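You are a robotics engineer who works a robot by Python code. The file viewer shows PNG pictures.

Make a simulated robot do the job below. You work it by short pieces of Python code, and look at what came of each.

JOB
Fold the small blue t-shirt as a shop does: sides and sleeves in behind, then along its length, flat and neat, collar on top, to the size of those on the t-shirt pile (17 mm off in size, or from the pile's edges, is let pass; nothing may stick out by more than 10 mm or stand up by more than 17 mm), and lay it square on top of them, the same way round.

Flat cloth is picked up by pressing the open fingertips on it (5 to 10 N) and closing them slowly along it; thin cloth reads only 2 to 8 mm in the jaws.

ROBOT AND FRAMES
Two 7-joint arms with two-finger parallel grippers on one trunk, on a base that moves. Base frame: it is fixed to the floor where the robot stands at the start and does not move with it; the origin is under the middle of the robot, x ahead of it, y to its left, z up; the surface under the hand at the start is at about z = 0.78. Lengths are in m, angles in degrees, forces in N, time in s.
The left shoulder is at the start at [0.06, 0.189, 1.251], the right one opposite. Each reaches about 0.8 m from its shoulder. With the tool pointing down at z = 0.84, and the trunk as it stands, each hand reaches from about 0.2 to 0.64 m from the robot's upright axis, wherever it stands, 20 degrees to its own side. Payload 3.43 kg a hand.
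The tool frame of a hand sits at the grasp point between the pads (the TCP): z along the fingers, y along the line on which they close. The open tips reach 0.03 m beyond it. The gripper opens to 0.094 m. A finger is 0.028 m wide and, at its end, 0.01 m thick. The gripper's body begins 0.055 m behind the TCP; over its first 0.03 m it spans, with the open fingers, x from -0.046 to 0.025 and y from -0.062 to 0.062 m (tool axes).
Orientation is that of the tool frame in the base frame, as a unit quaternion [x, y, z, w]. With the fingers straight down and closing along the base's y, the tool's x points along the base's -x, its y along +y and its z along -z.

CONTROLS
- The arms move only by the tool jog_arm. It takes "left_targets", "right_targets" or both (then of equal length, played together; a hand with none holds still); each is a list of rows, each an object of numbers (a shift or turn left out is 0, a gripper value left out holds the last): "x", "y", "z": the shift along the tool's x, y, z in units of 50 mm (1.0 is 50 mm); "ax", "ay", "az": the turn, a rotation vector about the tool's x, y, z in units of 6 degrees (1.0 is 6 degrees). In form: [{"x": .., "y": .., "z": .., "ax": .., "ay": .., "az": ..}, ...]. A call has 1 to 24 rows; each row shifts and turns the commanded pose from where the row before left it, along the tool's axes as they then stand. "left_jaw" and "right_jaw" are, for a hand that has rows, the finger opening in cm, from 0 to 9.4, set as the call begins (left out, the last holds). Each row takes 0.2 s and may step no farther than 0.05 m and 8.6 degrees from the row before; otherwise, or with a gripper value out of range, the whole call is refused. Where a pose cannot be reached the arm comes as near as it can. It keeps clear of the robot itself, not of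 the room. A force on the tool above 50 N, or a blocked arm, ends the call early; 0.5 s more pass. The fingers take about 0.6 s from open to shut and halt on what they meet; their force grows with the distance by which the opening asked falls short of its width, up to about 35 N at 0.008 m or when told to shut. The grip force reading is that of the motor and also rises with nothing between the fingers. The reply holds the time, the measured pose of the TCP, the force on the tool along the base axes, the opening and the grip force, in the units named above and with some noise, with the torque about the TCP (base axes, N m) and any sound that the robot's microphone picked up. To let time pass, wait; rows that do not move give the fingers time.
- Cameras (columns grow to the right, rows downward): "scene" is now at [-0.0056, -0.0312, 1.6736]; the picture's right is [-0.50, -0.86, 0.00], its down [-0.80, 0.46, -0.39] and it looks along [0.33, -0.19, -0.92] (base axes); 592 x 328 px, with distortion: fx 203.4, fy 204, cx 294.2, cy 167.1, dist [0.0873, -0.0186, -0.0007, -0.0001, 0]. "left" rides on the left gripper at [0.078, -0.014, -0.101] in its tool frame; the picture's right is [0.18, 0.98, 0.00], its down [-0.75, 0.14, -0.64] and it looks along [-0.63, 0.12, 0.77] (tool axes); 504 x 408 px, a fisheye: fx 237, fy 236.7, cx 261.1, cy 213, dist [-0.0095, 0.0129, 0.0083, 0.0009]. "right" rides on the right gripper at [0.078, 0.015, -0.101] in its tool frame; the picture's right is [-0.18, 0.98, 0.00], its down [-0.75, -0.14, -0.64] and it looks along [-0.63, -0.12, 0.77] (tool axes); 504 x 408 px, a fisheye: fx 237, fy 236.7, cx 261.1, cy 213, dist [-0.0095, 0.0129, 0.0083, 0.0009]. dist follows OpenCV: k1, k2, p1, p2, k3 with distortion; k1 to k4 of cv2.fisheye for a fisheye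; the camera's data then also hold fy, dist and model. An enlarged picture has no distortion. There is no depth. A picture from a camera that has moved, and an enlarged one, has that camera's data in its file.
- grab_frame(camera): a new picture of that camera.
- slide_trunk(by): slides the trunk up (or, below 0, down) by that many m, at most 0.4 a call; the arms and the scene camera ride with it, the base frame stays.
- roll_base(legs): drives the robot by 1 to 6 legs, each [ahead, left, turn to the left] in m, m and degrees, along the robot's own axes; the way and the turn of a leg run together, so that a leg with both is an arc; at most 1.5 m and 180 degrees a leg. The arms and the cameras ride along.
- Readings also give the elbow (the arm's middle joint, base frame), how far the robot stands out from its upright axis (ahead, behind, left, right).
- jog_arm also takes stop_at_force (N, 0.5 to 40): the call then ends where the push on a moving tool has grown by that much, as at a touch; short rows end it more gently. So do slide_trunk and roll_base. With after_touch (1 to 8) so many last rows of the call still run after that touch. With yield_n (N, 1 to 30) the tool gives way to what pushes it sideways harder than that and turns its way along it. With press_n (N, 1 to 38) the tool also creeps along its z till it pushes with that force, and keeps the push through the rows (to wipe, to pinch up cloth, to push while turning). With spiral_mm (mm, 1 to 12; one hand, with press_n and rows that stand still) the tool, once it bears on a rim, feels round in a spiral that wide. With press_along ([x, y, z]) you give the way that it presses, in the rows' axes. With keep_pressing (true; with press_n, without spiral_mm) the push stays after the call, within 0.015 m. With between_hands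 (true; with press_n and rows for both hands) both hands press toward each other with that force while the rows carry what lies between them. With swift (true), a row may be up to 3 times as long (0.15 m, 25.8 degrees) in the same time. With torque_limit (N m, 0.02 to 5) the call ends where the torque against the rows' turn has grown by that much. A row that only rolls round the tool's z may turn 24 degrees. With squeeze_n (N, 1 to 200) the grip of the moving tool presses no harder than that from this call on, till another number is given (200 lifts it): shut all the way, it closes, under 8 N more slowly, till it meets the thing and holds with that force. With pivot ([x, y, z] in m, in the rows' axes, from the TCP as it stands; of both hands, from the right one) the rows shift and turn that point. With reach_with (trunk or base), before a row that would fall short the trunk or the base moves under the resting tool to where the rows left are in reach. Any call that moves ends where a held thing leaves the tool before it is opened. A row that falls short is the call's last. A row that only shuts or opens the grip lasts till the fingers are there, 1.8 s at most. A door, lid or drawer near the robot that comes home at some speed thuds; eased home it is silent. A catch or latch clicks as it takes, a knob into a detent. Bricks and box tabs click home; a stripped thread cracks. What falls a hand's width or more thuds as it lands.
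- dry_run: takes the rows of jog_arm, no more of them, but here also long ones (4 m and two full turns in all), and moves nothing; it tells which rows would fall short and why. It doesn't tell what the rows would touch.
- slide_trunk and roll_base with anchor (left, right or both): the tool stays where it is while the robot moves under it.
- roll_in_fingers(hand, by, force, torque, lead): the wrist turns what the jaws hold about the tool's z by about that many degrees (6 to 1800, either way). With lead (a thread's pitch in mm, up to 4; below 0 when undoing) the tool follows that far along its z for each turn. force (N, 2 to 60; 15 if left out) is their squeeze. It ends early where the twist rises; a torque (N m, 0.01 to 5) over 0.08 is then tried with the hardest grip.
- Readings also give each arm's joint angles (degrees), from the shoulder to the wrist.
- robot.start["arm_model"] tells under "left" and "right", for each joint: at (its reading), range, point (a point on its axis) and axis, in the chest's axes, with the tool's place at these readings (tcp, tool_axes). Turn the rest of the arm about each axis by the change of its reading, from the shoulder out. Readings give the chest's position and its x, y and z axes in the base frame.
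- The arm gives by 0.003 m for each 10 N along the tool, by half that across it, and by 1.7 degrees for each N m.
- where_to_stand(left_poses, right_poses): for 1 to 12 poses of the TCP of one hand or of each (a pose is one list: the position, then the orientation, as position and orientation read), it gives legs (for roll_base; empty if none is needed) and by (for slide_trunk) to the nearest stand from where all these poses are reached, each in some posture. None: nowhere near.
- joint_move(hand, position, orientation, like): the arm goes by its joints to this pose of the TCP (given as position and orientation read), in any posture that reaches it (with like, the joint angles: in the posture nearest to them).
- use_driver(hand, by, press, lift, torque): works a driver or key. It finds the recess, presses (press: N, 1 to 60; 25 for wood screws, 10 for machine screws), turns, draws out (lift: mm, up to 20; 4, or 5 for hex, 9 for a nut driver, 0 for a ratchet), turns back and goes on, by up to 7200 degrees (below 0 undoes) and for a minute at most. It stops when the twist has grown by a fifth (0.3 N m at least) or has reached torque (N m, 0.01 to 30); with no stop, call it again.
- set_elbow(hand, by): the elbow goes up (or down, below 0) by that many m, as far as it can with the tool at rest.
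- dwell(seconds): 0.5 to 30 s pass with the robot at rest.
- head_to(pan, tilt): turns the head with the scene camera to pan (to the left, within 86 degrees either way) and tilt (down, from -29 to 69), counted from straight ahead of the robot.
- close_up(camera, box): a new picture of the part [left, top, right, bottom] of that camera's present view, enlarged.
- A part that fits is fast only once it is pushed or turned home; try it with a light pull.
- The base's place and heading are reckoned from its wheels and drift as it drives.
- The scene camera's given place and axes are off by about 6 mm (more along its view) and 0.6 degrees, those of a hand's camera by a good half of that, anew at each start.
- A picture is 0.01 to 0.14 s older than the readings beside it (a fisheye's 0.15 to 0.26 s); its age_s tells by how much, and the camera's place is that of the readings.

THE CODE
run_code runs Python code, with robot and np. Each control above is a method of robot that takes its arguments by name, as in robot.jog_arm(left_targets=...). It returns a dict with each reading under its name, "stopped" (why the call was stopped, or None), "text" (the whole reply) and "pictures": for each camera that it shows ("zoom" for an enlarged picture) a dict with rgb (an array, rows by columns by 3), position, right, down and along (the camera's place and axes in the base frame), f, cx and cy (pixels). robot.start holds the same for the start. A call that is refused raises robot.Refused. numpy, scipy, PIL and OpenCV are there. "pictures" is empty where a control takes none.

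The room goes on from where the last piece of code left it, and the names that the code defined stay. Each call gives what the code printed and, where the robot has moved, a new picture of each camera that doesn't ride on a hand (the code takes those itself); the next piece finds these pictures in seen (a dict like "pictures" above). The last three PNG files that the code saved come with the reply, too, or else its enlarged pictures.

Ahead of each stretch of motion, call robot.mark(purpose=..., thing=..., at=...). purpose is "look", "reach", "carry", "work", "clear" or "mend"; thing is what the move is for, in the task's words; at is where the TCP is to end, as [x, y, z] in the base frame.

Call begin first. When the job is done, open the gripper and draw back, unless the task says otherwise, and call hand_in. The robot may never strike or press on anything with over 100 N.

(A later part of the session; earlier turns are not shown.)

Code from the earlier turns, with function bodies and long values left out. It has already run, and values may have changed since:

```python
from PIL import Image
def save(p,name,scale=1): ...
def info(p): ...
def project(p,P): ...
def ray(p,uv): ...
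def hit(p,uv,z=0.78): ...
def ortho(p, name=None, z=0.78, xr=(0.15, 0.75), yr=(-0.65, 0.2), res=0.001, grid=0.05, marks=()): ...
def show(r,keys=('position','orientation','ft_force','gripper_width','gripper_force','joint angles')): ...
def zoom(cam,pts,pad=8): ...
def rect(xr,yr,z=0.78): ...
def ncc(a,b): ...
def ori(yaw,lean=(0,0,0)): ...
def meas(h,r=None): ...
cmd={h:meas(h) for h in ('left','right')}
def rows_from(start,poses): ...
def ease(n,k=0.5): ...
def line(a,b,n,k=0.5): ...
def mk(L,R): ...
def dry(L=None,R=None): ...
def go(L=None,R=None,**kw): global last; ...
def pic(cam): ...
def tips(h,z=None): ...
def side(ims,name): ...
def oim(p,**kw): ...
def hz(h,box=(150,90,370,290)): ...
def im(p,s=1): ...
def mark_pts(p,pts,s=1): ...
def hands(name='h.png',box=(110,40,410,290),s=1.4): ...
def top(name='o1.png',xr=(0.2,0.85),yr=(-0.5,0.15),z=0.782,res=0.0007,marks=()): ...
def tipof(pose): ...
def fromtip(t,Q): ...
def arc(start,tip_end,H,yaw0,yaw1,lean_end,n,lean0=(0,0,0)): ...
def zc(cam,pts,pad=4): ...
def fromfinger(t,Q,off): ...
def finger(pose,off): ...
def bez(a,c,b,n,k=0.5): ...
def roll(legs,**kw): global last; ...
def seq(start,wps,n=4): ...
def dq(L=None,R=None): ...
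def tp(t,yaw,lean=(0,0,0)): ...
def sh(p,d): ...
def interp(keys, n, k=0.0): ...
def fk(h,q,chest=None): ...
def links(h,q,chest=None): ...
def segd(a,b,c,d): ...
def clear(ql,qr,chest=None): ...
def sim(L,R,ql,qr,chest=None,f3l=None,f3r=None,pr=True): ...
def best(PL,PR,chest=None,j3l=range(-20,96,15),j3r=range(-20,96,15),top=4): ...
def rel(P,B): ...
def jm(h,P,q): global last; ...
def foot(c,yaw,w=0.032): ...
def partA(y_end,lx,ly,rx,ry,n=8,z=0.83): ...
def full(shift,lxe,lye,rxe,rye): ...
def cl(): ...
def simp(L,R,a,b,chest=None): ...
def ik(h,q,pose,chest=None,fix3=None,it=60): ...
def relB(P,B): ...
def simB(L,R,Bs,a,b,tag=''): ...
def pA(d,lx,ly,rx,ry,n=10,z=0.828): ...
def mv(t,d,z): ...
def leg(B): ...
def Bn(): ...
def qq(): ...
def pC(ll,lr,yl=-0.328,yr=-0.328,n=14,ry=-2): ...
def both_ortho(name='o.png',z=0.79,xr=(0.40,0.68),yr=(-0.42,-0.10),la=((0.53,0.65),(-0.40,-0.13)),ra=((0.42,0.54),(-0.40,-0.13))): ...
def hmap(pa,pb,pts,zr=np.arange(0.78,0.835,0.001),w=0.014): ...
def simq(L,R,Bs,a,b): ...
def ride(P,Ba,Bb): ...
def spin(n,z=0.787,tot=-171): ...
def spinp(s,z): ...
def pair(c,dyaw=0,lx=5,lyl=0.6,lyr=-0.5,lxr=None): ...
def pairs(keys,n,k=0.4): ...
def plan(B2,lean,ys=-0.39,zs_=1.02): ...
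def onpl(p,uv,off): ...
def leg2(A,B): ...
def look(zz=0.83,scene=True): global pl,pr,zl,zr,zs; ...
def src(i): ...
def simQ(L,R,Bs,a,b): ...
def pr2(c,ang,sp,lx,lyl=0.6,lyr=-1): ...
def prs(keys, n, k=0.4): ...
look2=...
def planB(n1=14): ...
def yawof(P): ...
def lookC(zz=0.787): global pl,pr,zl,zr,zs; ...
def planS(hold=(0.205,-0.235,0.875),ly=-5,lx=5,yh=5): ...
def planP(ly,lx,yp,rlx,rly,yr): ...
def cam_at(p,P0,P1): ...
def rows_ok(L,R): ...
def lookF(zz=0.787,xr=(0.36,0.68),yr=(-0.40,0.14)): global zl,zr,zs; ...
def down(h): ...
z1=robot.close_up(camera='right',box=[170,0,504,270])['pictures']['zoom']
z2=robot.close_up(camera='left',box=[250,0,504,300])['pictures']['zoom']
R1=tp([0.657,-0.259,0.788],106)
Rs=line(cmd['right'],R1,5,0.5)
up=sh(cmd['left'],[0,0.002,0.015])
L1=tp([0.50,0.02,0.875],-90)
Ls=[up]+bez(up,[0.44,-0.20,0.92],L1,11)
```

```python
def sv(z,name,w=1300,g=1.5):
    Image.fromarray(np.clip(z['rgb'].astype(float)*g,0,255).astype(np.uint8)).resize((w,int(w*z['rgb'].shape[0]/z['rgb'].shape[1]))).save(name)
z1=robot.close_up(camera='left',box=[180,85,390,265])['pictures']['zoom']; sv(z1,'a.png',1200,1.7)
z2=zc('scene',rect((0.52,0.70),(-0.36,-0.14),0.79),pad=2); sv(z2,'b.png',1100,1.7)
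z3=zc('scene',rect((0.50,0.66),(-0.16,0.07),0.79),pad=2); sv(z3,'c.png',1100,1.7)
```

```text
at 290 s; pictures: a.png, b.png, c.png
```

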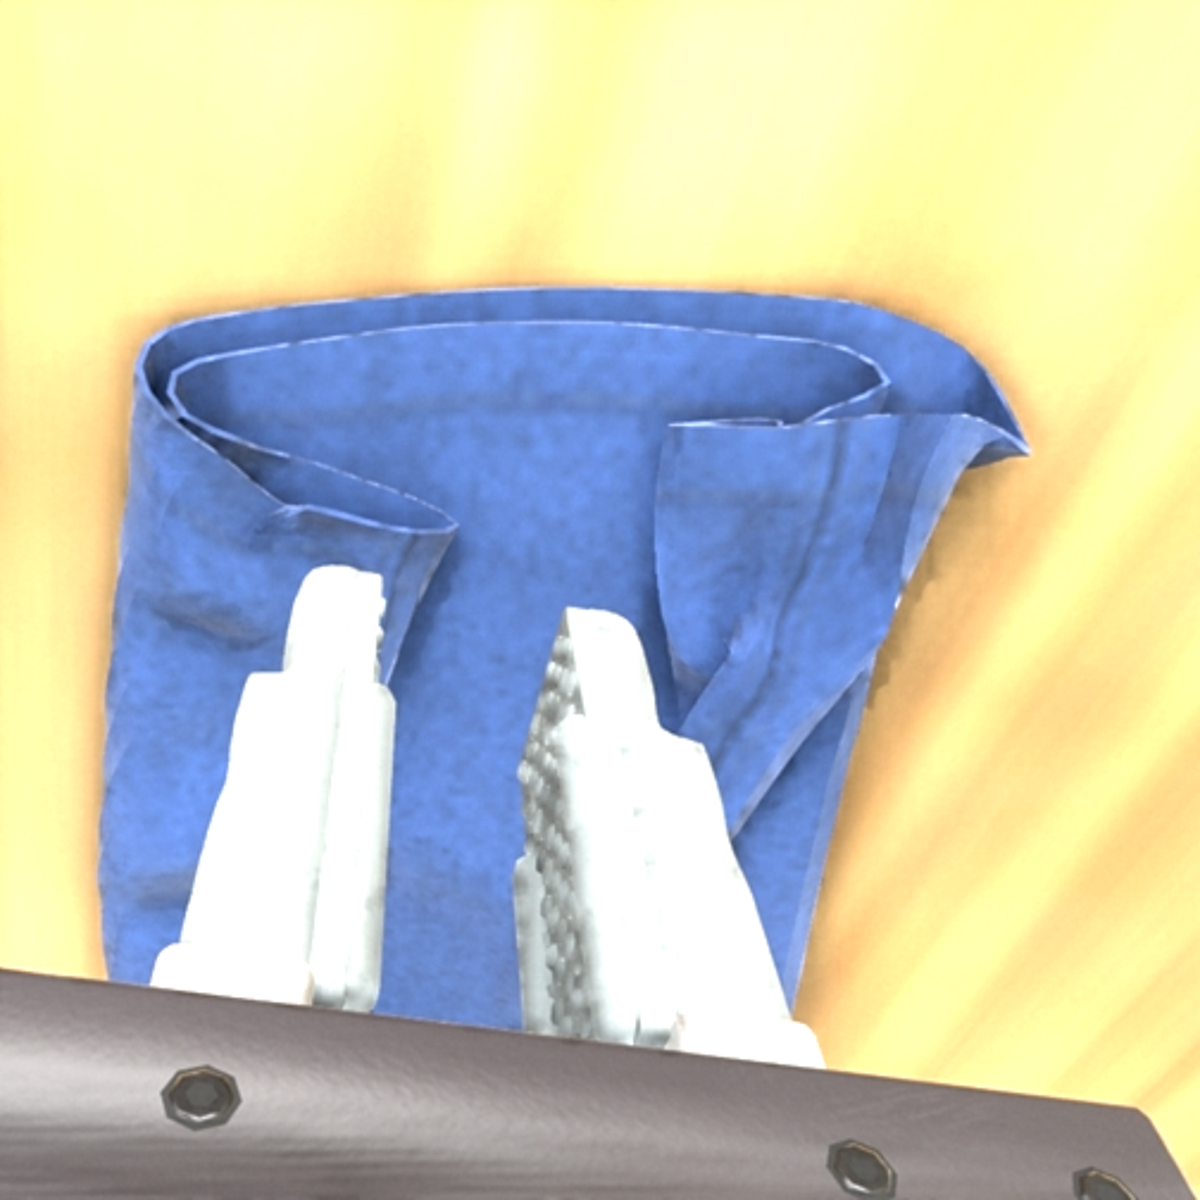

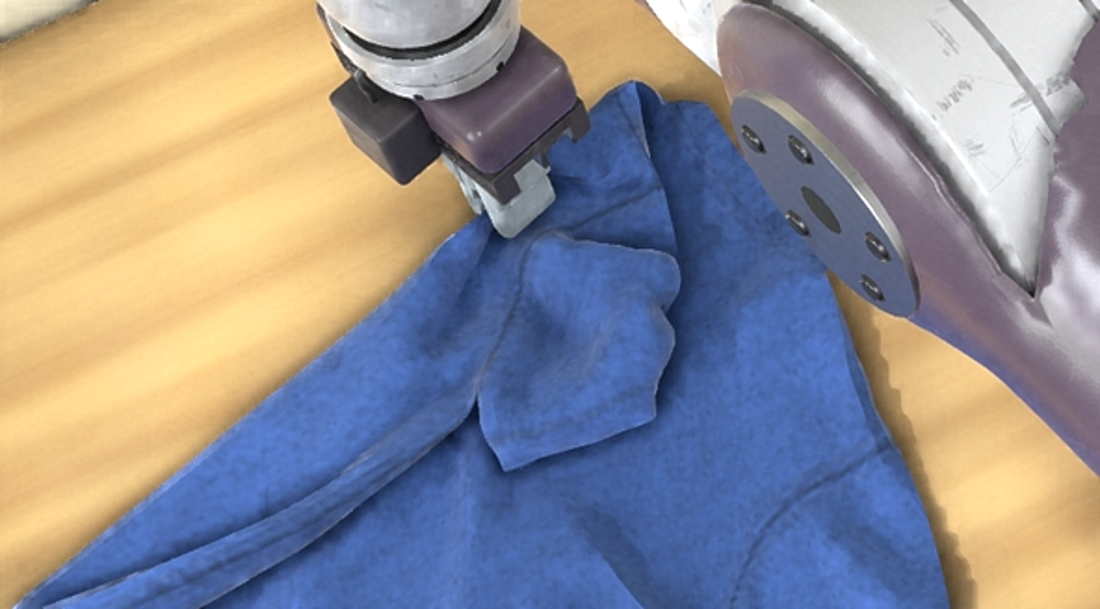

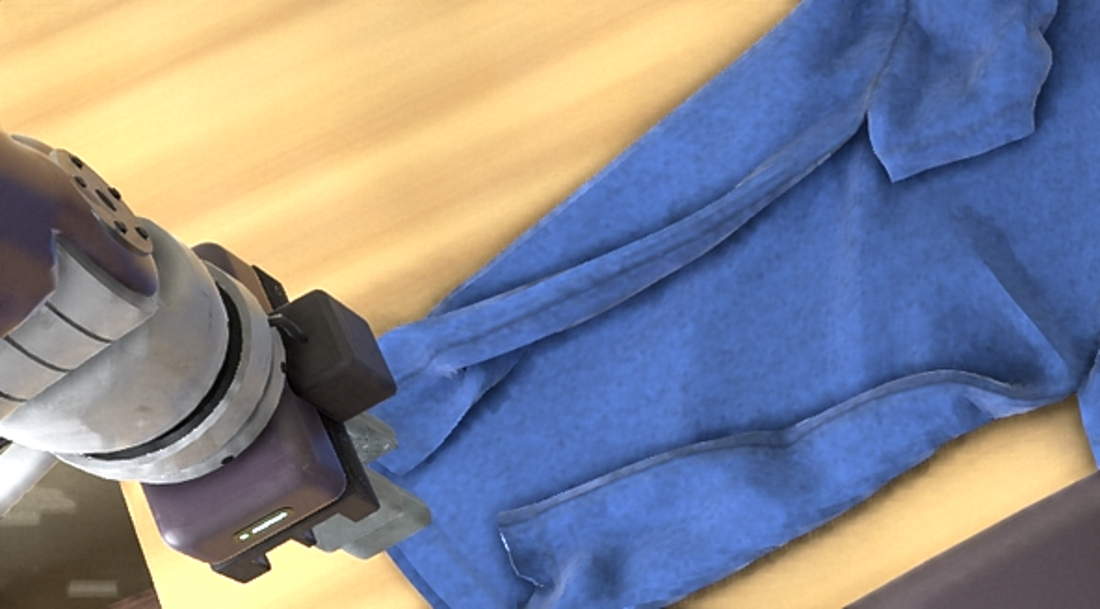

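```python
cmd['left']=meas('left')
G=tp([0.574,0.026,0.7915],-86)
Ls=bez(cmd['left'],[0.574,0.026,0.885],G,7)+[G]*2
print(dq(Ls,None))
robot.mark(purpose='mend',thing='small blue t-shirt: far side seam at the hem',at=[float(v) for v in G[0]])
go(Ls,None,left_jaw=2.7)
z1=robot.close_up(camera='left',box=[170,70,370,250])['pictures']['zoom']; sv(z1,'a.png',1000,1.4)
```

```text
every row is in reach
clock: 291.9
stopped: None clock 291.9 base [0.1326, -0.1604, -2.7] chest [0.1359, -0.1616, 1.2482]
left position=[0.5736, 0.0247, 0.8214] orientation=[0.682, 0.731, 0.002, 0.001] ft_force=[0.0, -0.6, 0.6] gripper_width=0.0267 gripper_force=0.1 joint angles=[2.6, 60.2, 30.6, 81.0, -0.9, 8.0, -85.1]
right position=[0.6571, -0.2584, 0.8185] orientation=[0.798, -0.602, 0.0, -0.001] ft_force=[-0.4, -0.3, 0.3] gripper_width=0.0046 gripper_force=4.0 joint angles=[-13.9, 81.4, 6.1, 63.2, -0.1, 29.0, -94.5]
at 292 s; pictures: scene, a.png
```

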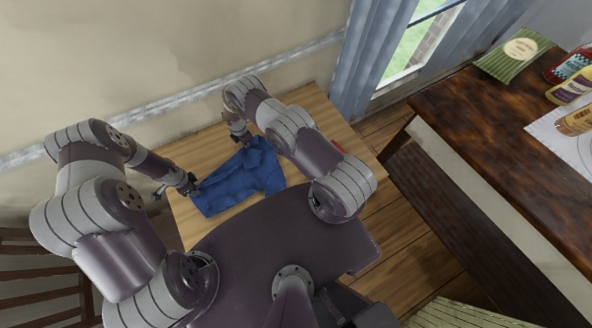

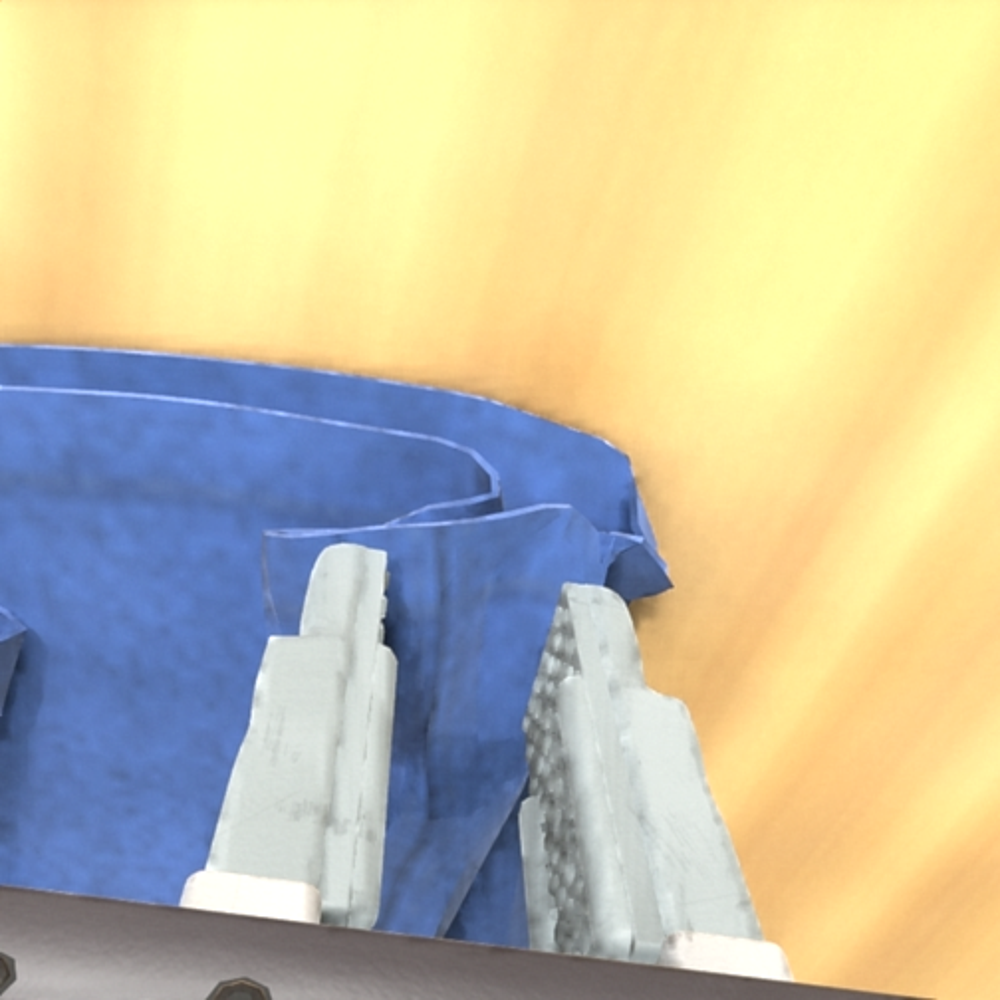

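```python
cmd['left']=meas('left')
G=sh(cmd['left'],[0,0,-0.002])
go([G]*7,None,left_jaw=0,squeeze_n=7)
z1=robot.close_up(camera='left',box=[170,70,370,250])['pictures']['zoom']; sv(z1,'a.png',1000,1.4)
```

```text
clock: 293.6
stopped: None clock 293.6 base [0.1326, -0.1604, -2.6] chest [0.1358, -0.1615, 1.2482]
left position=[0.5739, 0.0255, 0.8197] orientation=[0.682, 0.731, 0.0, 0.002] ft_force=[-0.2, 0.0, 1.2] gripper_width=0.0023 gripper_force=24.7 joint angles=[2.8, 60.6, 30.5, 80.6, 1.4, 7.9, -87.6]
right position=[0.6571, -0.2584, 0.8184] orientation=[0.798, -0.602, 0.0, -0.001] ft_force=[-0.4, -0.1, 0.4] gripper_width=0.0046 gripper_force=4.1 joint angles=[-13.9, 81.5, 6.1, 63.2, -0.1, 29.0, -94.5]
at 294 s; pictures: scene, a.png
```

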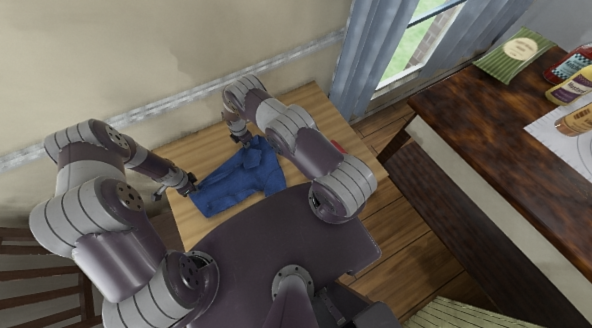

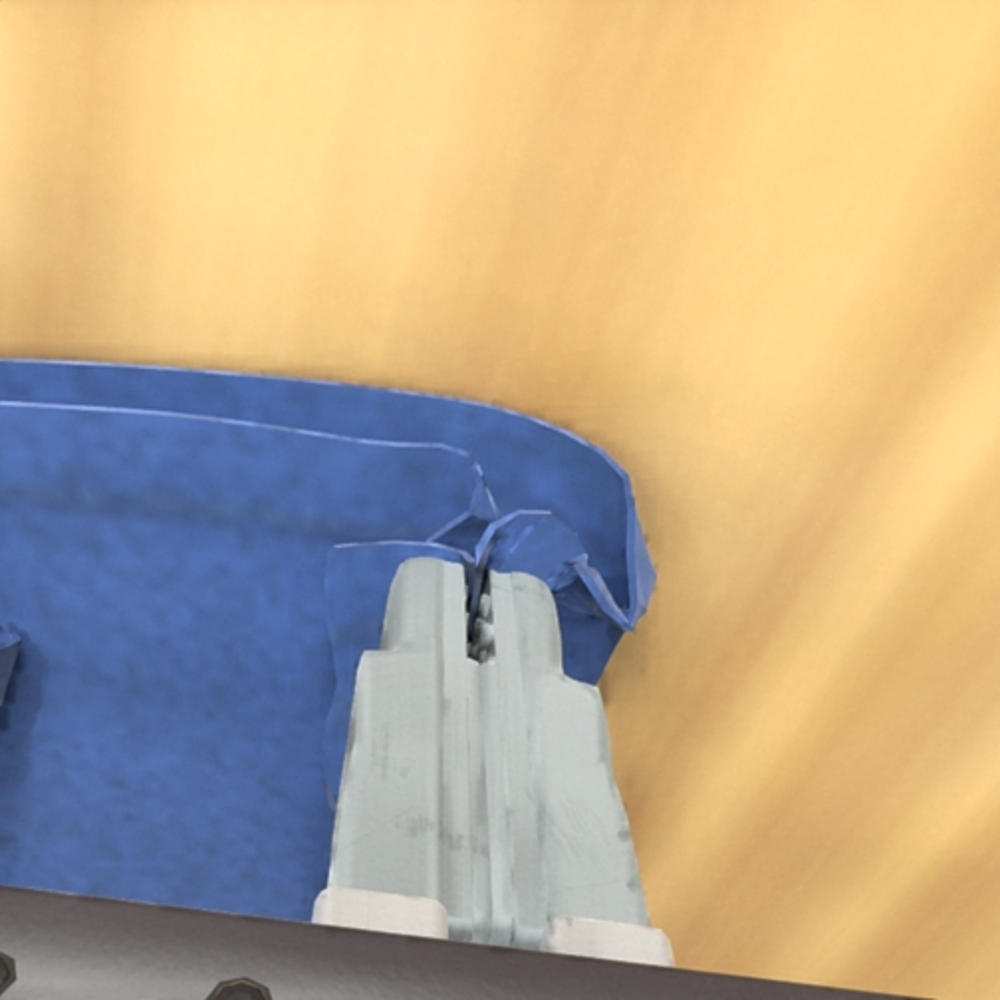

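```python
T=tp([0.580,0.036,0.872],-80,(0,-8,0))
Ls=bez(cmd['left'],[0.584,0.03,0.86],T,7)
print(dq(Ls,None))
robot.mark(purpose='mend',thing='small blue t-shirt: lay the far flap flat',at=[0.54,0.04,0.825])
go(Ls,None,squeeze_n=15)
z1=robot.close_up(camera='left',box=[150,70,370,270])['pictures']['zoom']; sv(z1,'a.png',1000,1.4)
z3=zc('scene',rect((0.42,0.68),(-0.25,0.09),0.80),pad=2); sv(z3,'c.png',1100,1.5)
```

```text
every row is in reach
clock: 295.5
stopped: None clock 295.5 base [0.1326, -0.1604, -2.7] chest [0.1356, -0.1615, 1.2481]
left position=[0.577, 0.0367, 0.9018] orientation=[0.64, 0.765, 0.044, 0.055] ft_force=[-0.1, -0.7, -0.1] gripper_width=0.0026 gripper_force=14.2 joint angles=[4.7, 39.3, 40.1, 90.4, 12.0, 2.1, -93.9]
right position=[0.6571, -0.2584, 0.8184] orientation=[0.798, -0.602, 0.0, -0.001] ft_force=[-0.5, 0.0, 0.3] gripper_width=0.0046 gripper_force=4.0 joint angles=[-13.9, 81.5, 6.1, 63.1, -0.1, 29.1, -94.5]
at 296 s; pictures: scene, a.png, c.png
```

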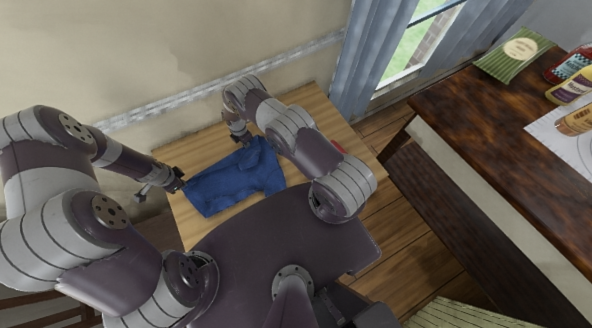

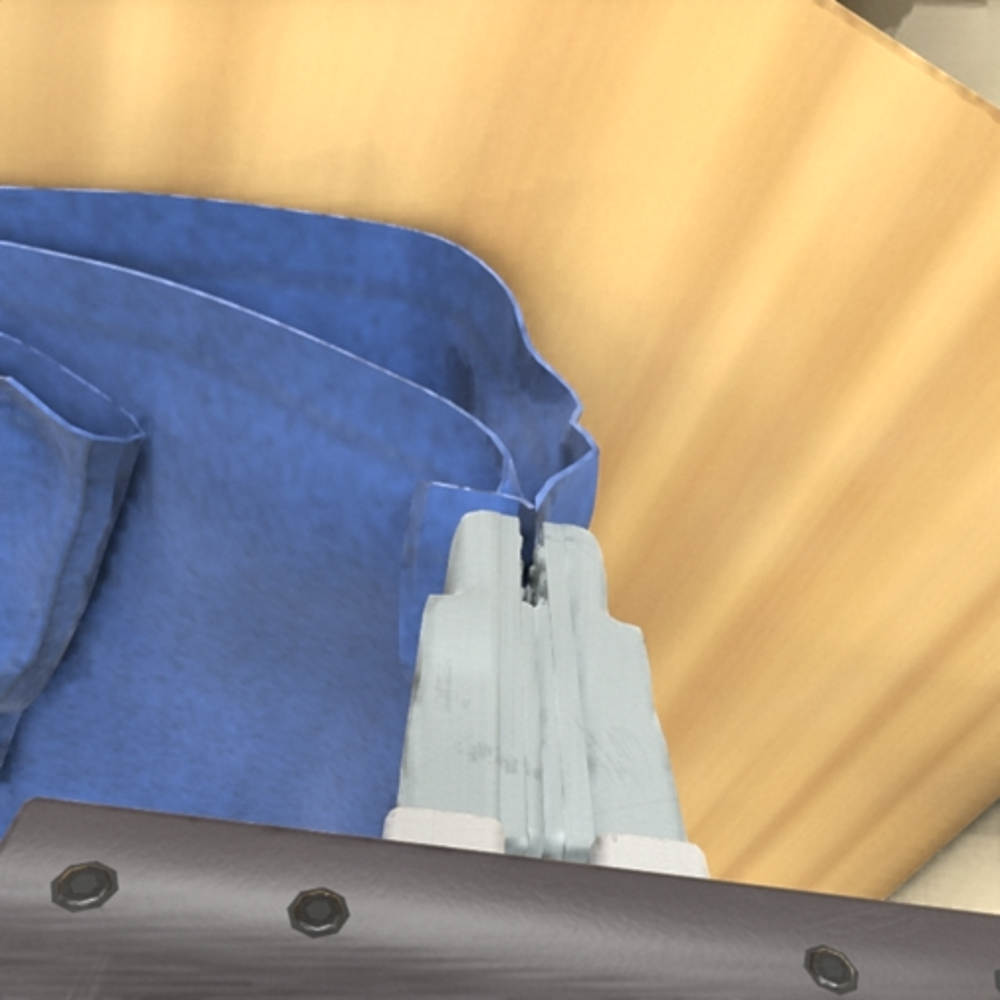

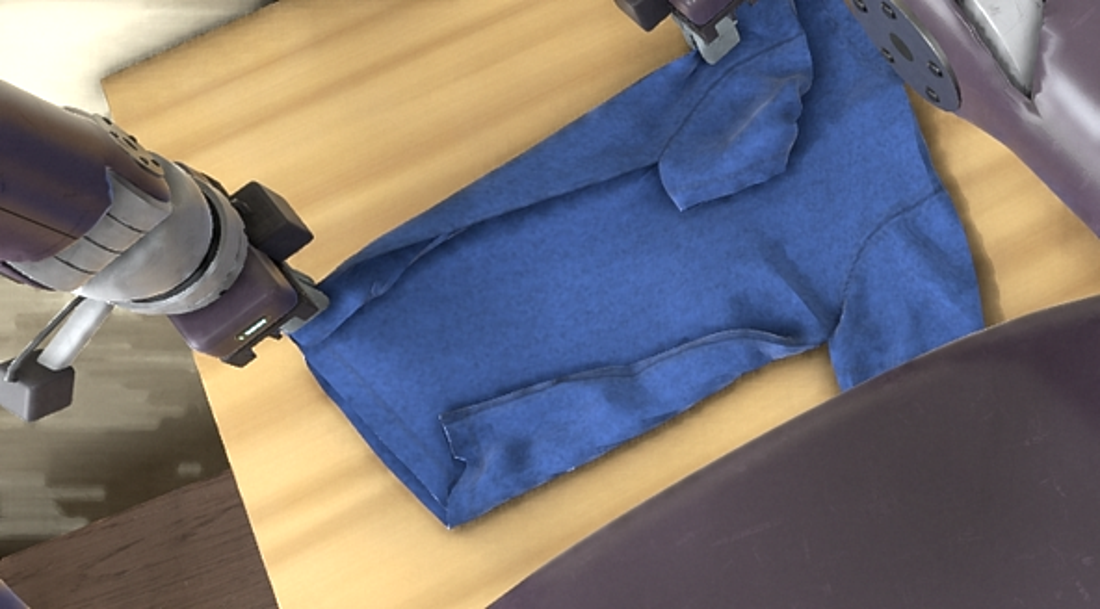

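```python
zl=zc('left',rect((0.42,0.64),(-0.04,0.10)))
zs=zc('scene',rect((0.36,0.72),(-0.40,0.14)))
side([oim(zl,z=0.785,xr=(0.40,0.66),yr=(-0.10,0.12),res=0.0004,grid=0.02),oim(zs,z=0.785,xr=(0.36,0.72),yr=(-0.40,0.14),res=0.00055,grid=0.02)],'a.png')
```

```text
at 296 s; pictures: a.png
```

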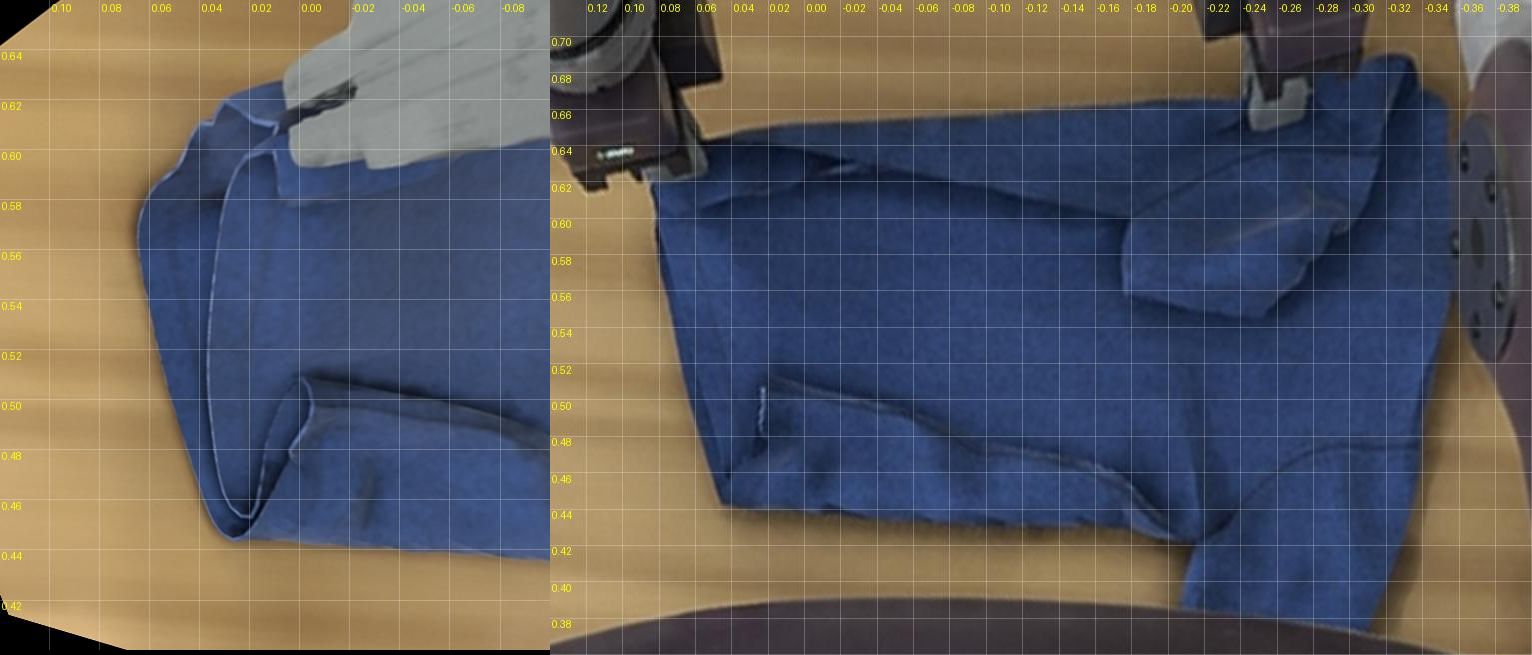

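```python
t0=tipof(cmd['left'])
K=[[0,*t0,-80,0,-8],[0.3,0.600,0.044,0.852,-79,1,-6],[0.55,0.592,0.045,0.834,-78,3,-15],[0.8,0.576,0.044,0.813,-78,5,-24],[1,0.566,0.043,0.798,-78,6,-29]]
Ls=interp(K,11,0.3)
print(dq(Ls,None))
go(Ls,None)
z1=robot.close_up(camera='left',box=[130,50,370,270])['pictures']['zoom']; sv(z1,'b.png',900,1.4)
zl=zc('left',rect((0.44,0.64),(-0.04,0.10)))
zs=zc('scene',rect((0.36,0.72),(-0.40,0.14)))
side([oim(zl,z=0.785,xr=(0.40,0.66),yr=(-0.10,0.12),res=0.0004,grid=0.02),oim(zs,z=0.785,xr=(0.36,0.72),yr=(-0.40,0.14),res=0.00055,grid=0.02)],'a.png')
```

```text
left hand would fall short: row 7 (row 7: joint 3 at its end (1 is at the shoulder); short by 0.003 m and 1.0 degrees; another posture of the arm reaches the last pose; with reach_with the robot looks for a place from which the rows are in reach)
clock: 297.5
stopped: None clock 297.5 base [0.1326, -0.1604, -2.6] chest [0.1357, -0.1615, 1.2452]
left position=[0.5795, 0.044, 0.8558] orientation=[0.622, 0.766, 0.123, 0.104] ft_force=[-0.1, -0.9, 0.0] gripper_width=0.0026 gripper_force=14.9 joint angles=[3.9, 21.1, 95.2, 43.2, -53.3, 3.6, -26.7]
right position=[0.6573, -0.2585, 0.8182] orientation=[0.798, -0.602, 0.0, 0.0] ft_force=[0.0, -0.1, 0.1] gripper_width=0.0046 gripper_force=3.9 joint angles=[-13.9, 81.1, 6.1, 63.5, 0.0, 29.2, -94.5]
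at 298 s; pictures: scene, b.png, a.png
```

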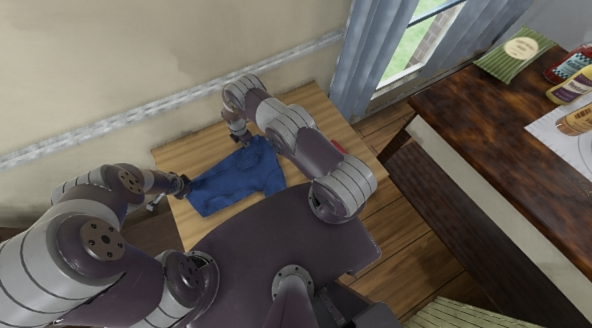

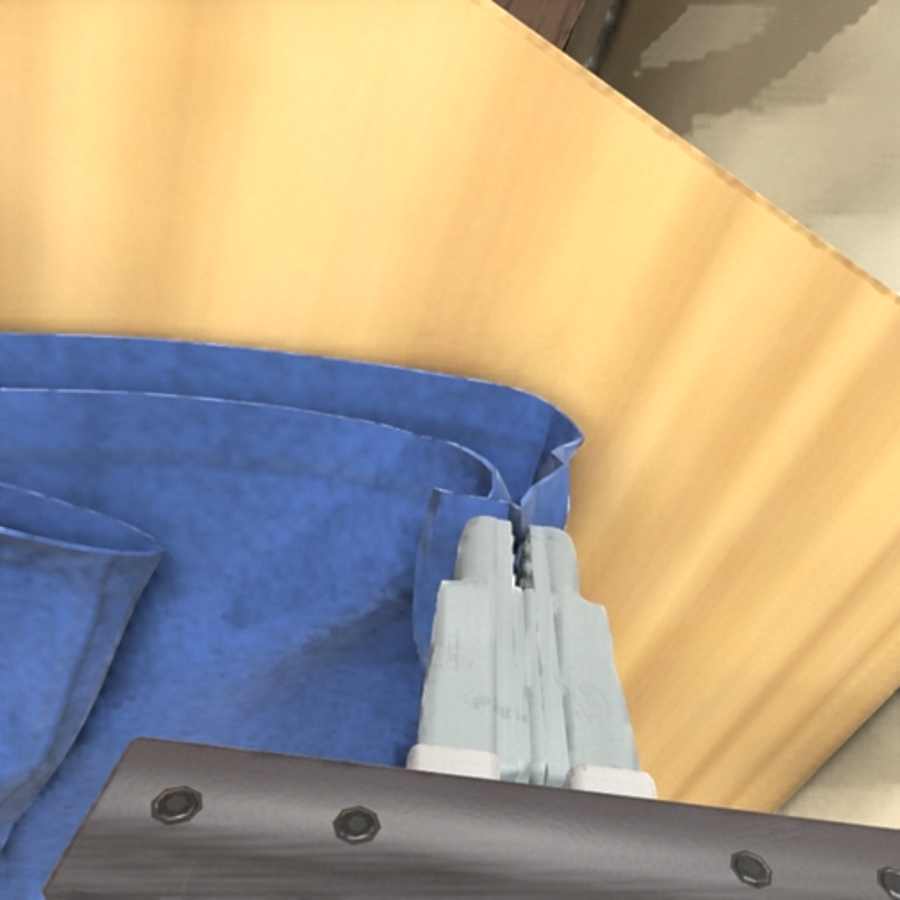

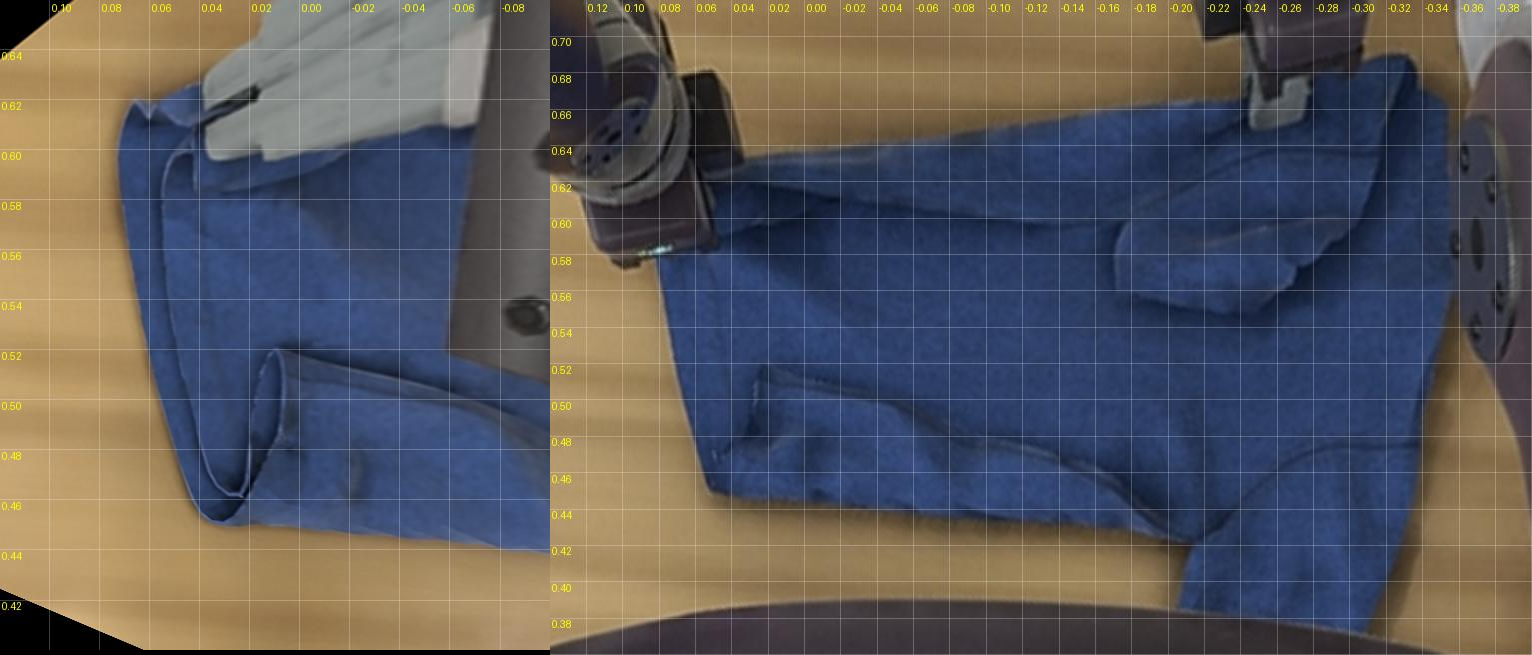

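```python
cmd['left']=meas('left'); t0=tipof(cmd['left']); print(t0)
ok=None
for ly in (-14,-10,-6,0):
    K=[[0,*t0,-78,3.5,-18],[0.5,0.580,0.046,0.812,-78,1.5,(ly-18)/2+1],[1,0.573,0.046,0.796,-78,0,ly]]
    Ls=interp(K,6,0.3); t=dq(Ls,None); print(ly,t[:100])
    if 'every row' in t and ok is None: ok=Ls
if ok:
    go(ok,None)
    z1=robot.close_up(camera='left',box=[130,50,370,270])['pictures']['zoom']; sv(z1,'b.png',900,1.4)
    zl=zc('left',rect((0.44,0.64),(-0.04,0.10)))
    zs=zc('scene',rect((0.36,0.72),(-0.40,0.14)))
    side([oim(zl,z=0.785,xr=(0.40,0.66),yr=(-0.10,0.12),res=0.0004,grid=0.02),oim(zs,z=0.785,xr=(0.36,0.72),yr=(-0.40,0.14),res=0.00055,grid=0.02)],'a.png')
```

```text
[0.58887409 0.04577254 0.82735735]
-14 every row is in reach
-10 every row is in reach
-6 every row is in reach
0 every row is in reach
clock: 299.3
stopped: None clock 299.3 base [0.1326, -0.1604, -2.7] chest [0.1356, -0.1614, 1.2453]
left position=[0.5649, 0.0456, 0.8247] orientation=[0.623, 0.773, 0.075, 0.092] ft_force=[0.1, -0.7, 0.6] gripper_width=0.0026 gripper_force=14.4 joint angles=[6.4, 33.7, 80.6, 52.5, -52.1, -1.0, -29.4]
right position=[0.6572, -0.2584, 0.8183] orientation=[0.798, -0.602, 0.0, -0.001] ft_force=[0.2, -0.1, 0.1] gripper_width=0.0046 gripper_force=4.3 joint angles=[-13.9, 81.0, 6.1, 63.6, -0.1, 29.1, -94.5]
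at 299 s; pictures: scene, b.png, a.png
```

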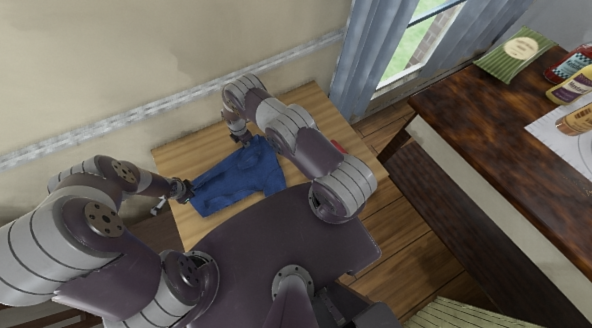

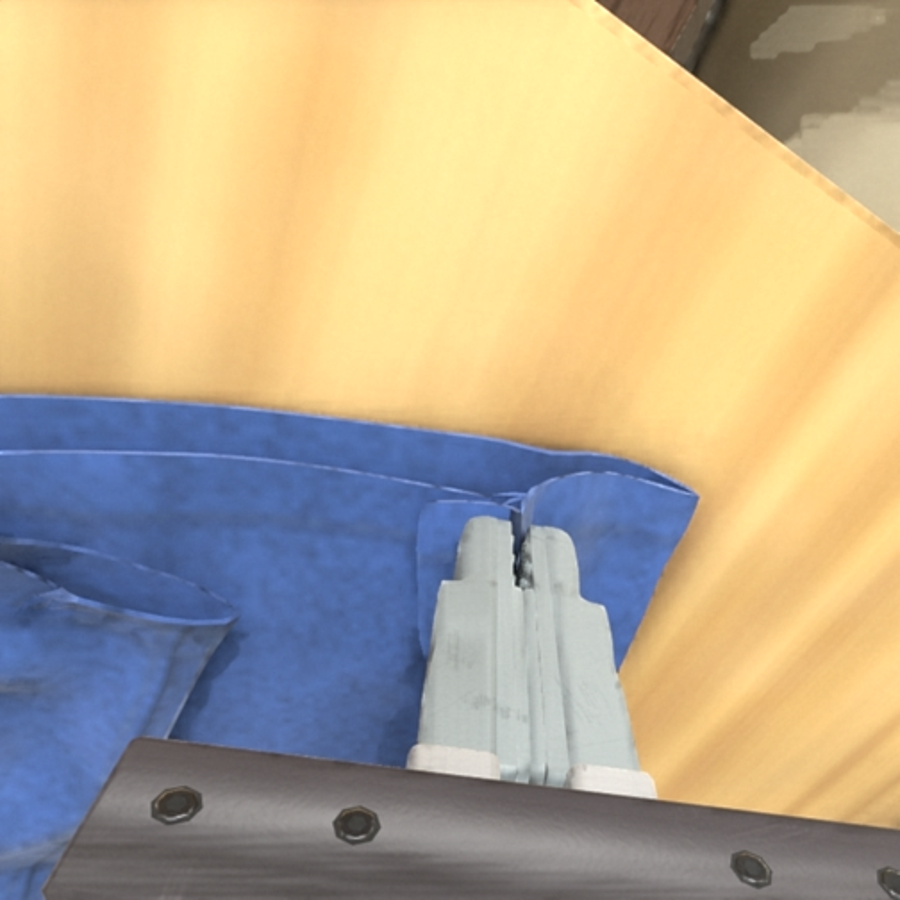

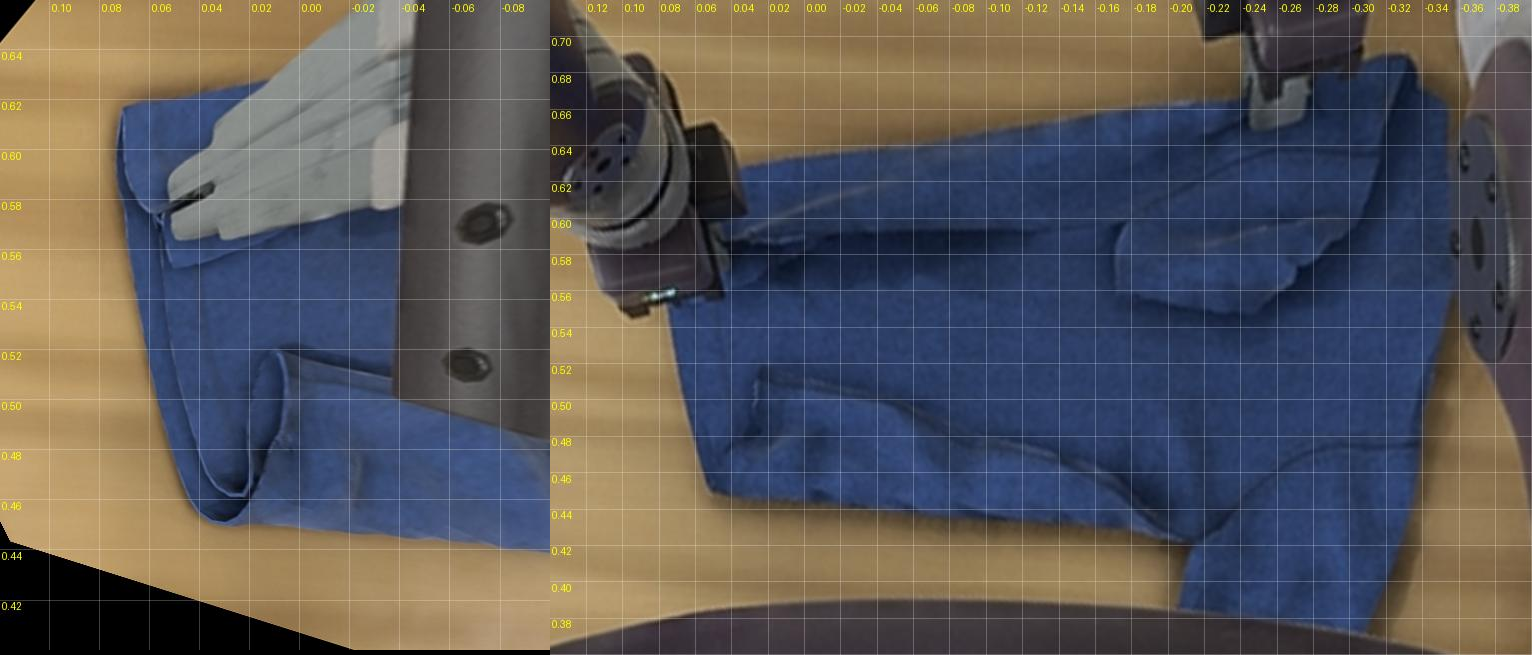

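```python
for h in cmd: cmd[h]=meas(h)
L1=sh(cmd['left'],[-0.006,0,0.0]); R1=sh(cmd['right'],[0.003,0.0005,0.001])
L2=tp([0.50,0.005,0.85],-84); R2=tp([0.59,-0.255,0.86],100)
Ls=line(cmd['left'],L1,3,0)+bez(L1,L1[0]+[-0.01,0,0.06],L2,8)
Rs=line(cmd['right'],R1,3,0)+bez(R1,R1[0]+[0.006,0,0.07],R2,8)
t=dq(Ls,Rs); print(t)
if 'every row' in t:
    robot.mark(purpose='clear',thing='small blue t-shirt: far side fold',at=[float(v) for v in R2[0]])
    go(Ls,Rs,left_jaw=1.6,right_jaw=1.8,squeeze_n=200)
    lookF(0.787,(0.34,0.72),(-0.40,0.14))
```

```text
every row is in reach
clock: 302.1
stopped: None clock 302.1 base [0.1326, -0.1604, -2.7] chest [0.1351, -0.1615, 1.2451]
left position=[0.4999, 0.0051, 0.8805] orientation=[0.669, 0.743, 0.0, 0.003] ft_force=[0.0, -0.7, 0.6] gripper_width=0.0157 gripper_force=0.0 joint angles=[-0.9, 38.7, 43.4, 97.8, -52.8, -0.3, -27.7]
right position=[0.5895, -0.2556, 0.8898] orientation=[0.768, -0.64, -0.001, -0.002] ft_force=[0.2, -0.5, -0.1] gripper_width=0.0177 gripper_force=0.0 joint angles=[-16.0, 58.4, 14.7, 88.9, 0.7, 17.9, -87.6]
at 302 s; pictures: scene, b.png, c.png, a.png
```

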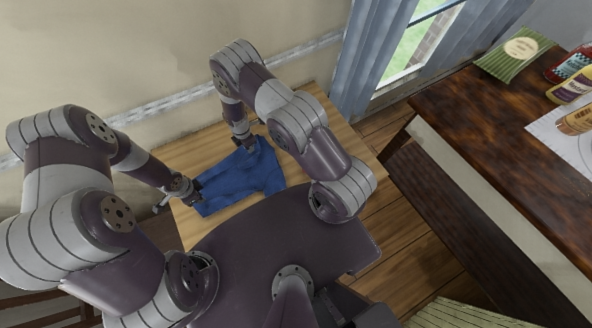

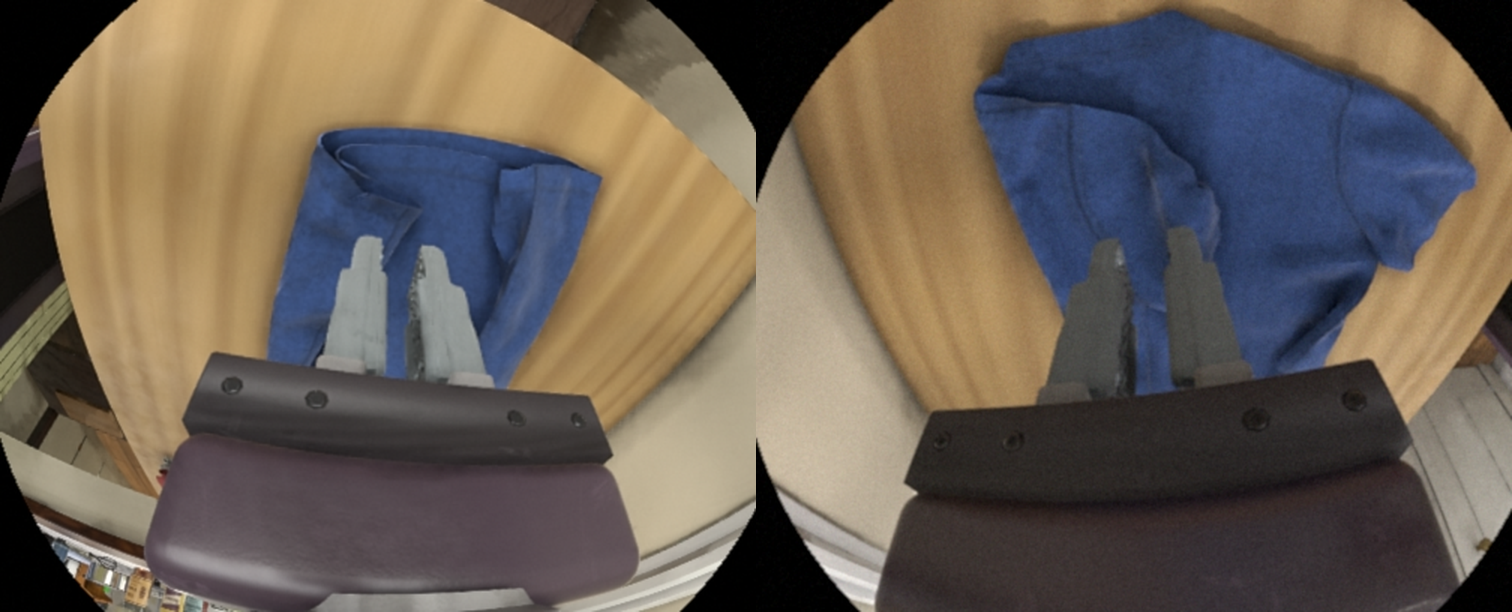

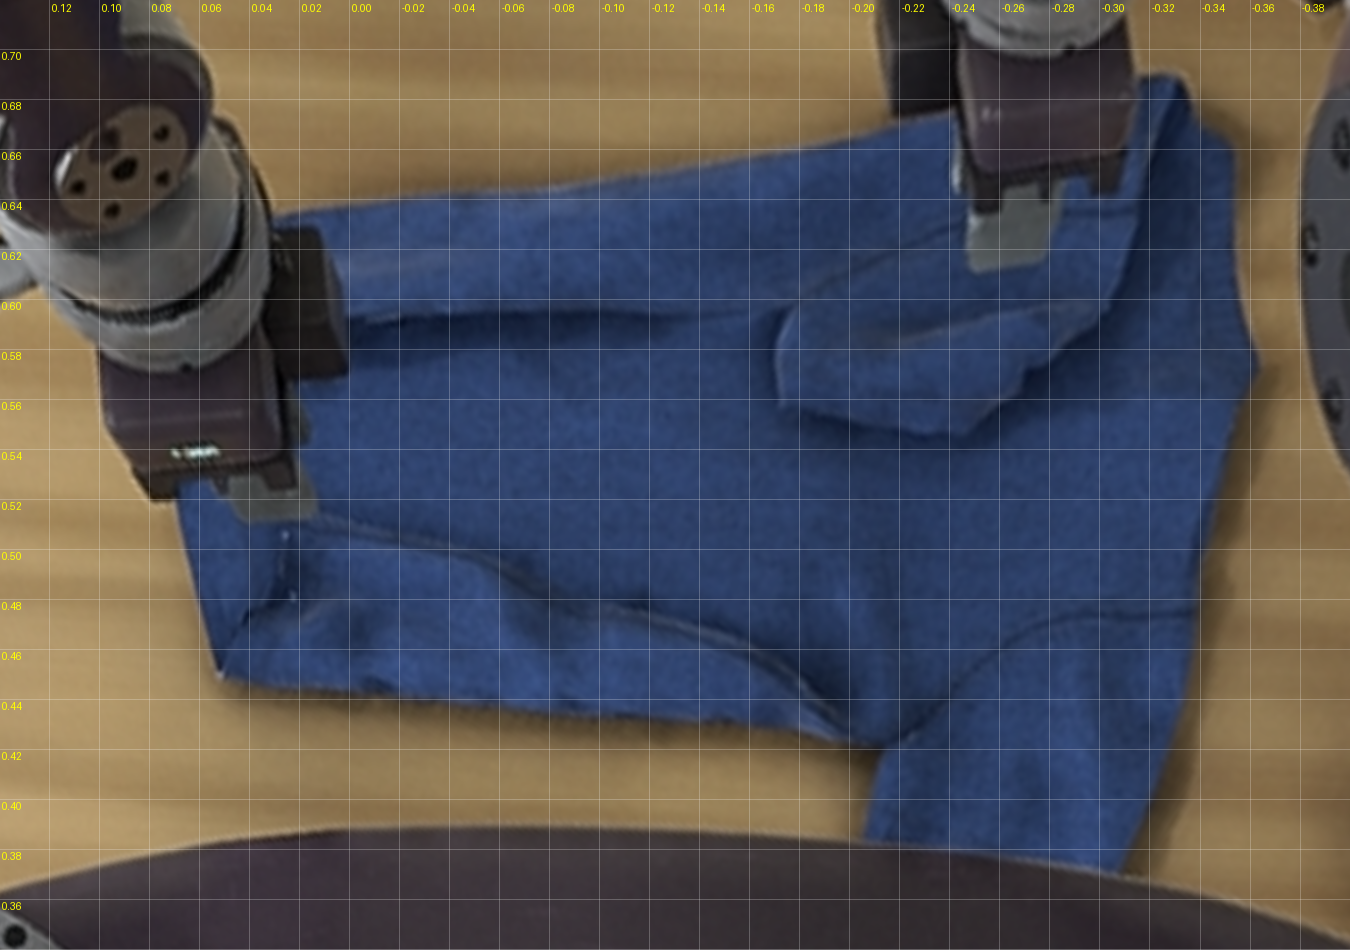

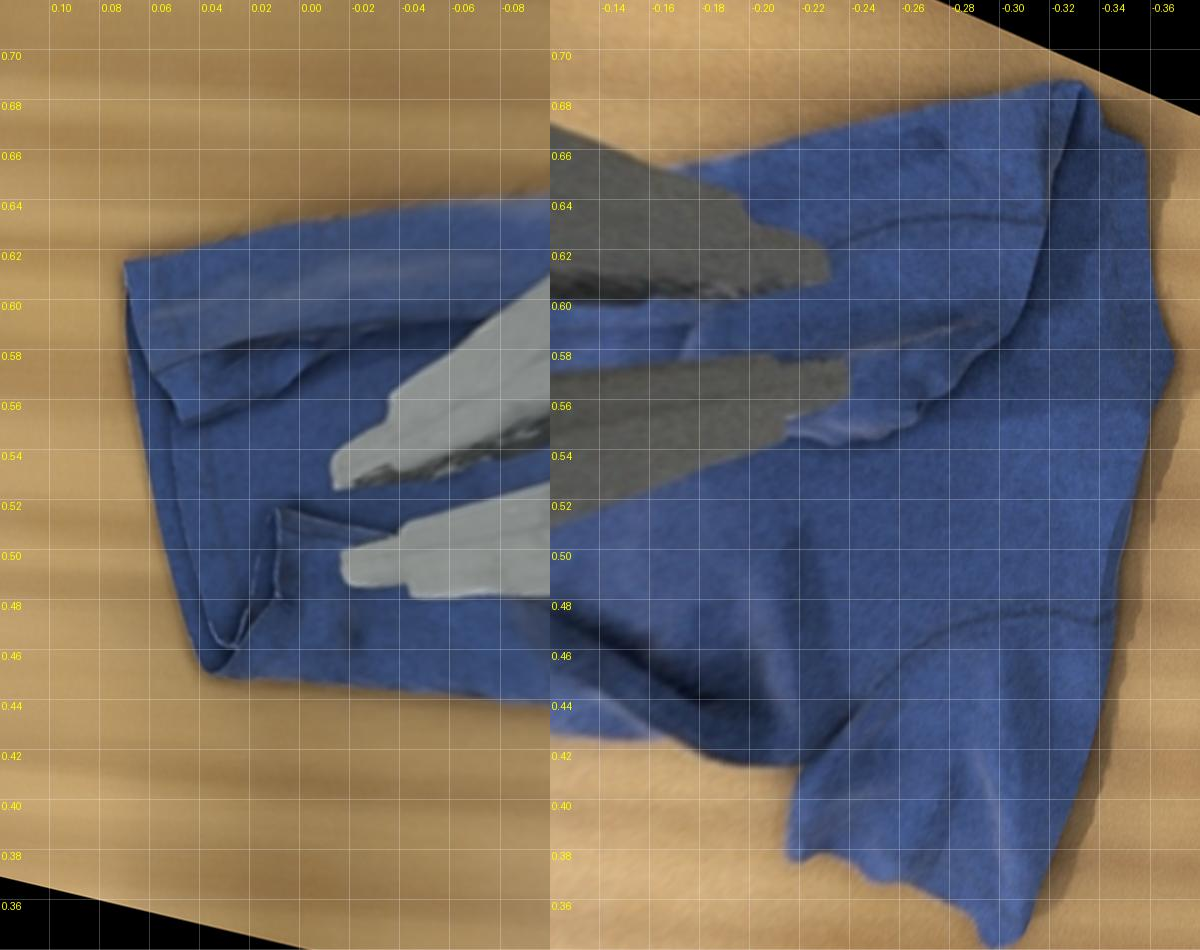

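```python
zrA=zc('right',rect((0.52,0.66),(-0.33,-0.20),0.795)); zsA=zc('scene',rect((0.52,0.66),(-0.33,-0.16),0.795),pad=2)
sv(zrA,'a.png',900,1.9); sv(zsA,'b.png',1000,1.7)
ims=[]
for zz in (0.79,0.805):
    ims.append(oim(zrA,z=zz,xr=(0.52,0.68),yr=(-0.34,-0.20),res=0.00035,grid=0.02)); ims.append(oim(zsA,z=zz,xr=(0.52,0.68),yr=(-0.34,-0.20),res=0.00035,grid=0.02))
side(ims,'c.png')
```

```text
at 302 s; pictures: a.png, b.png, c.png
```

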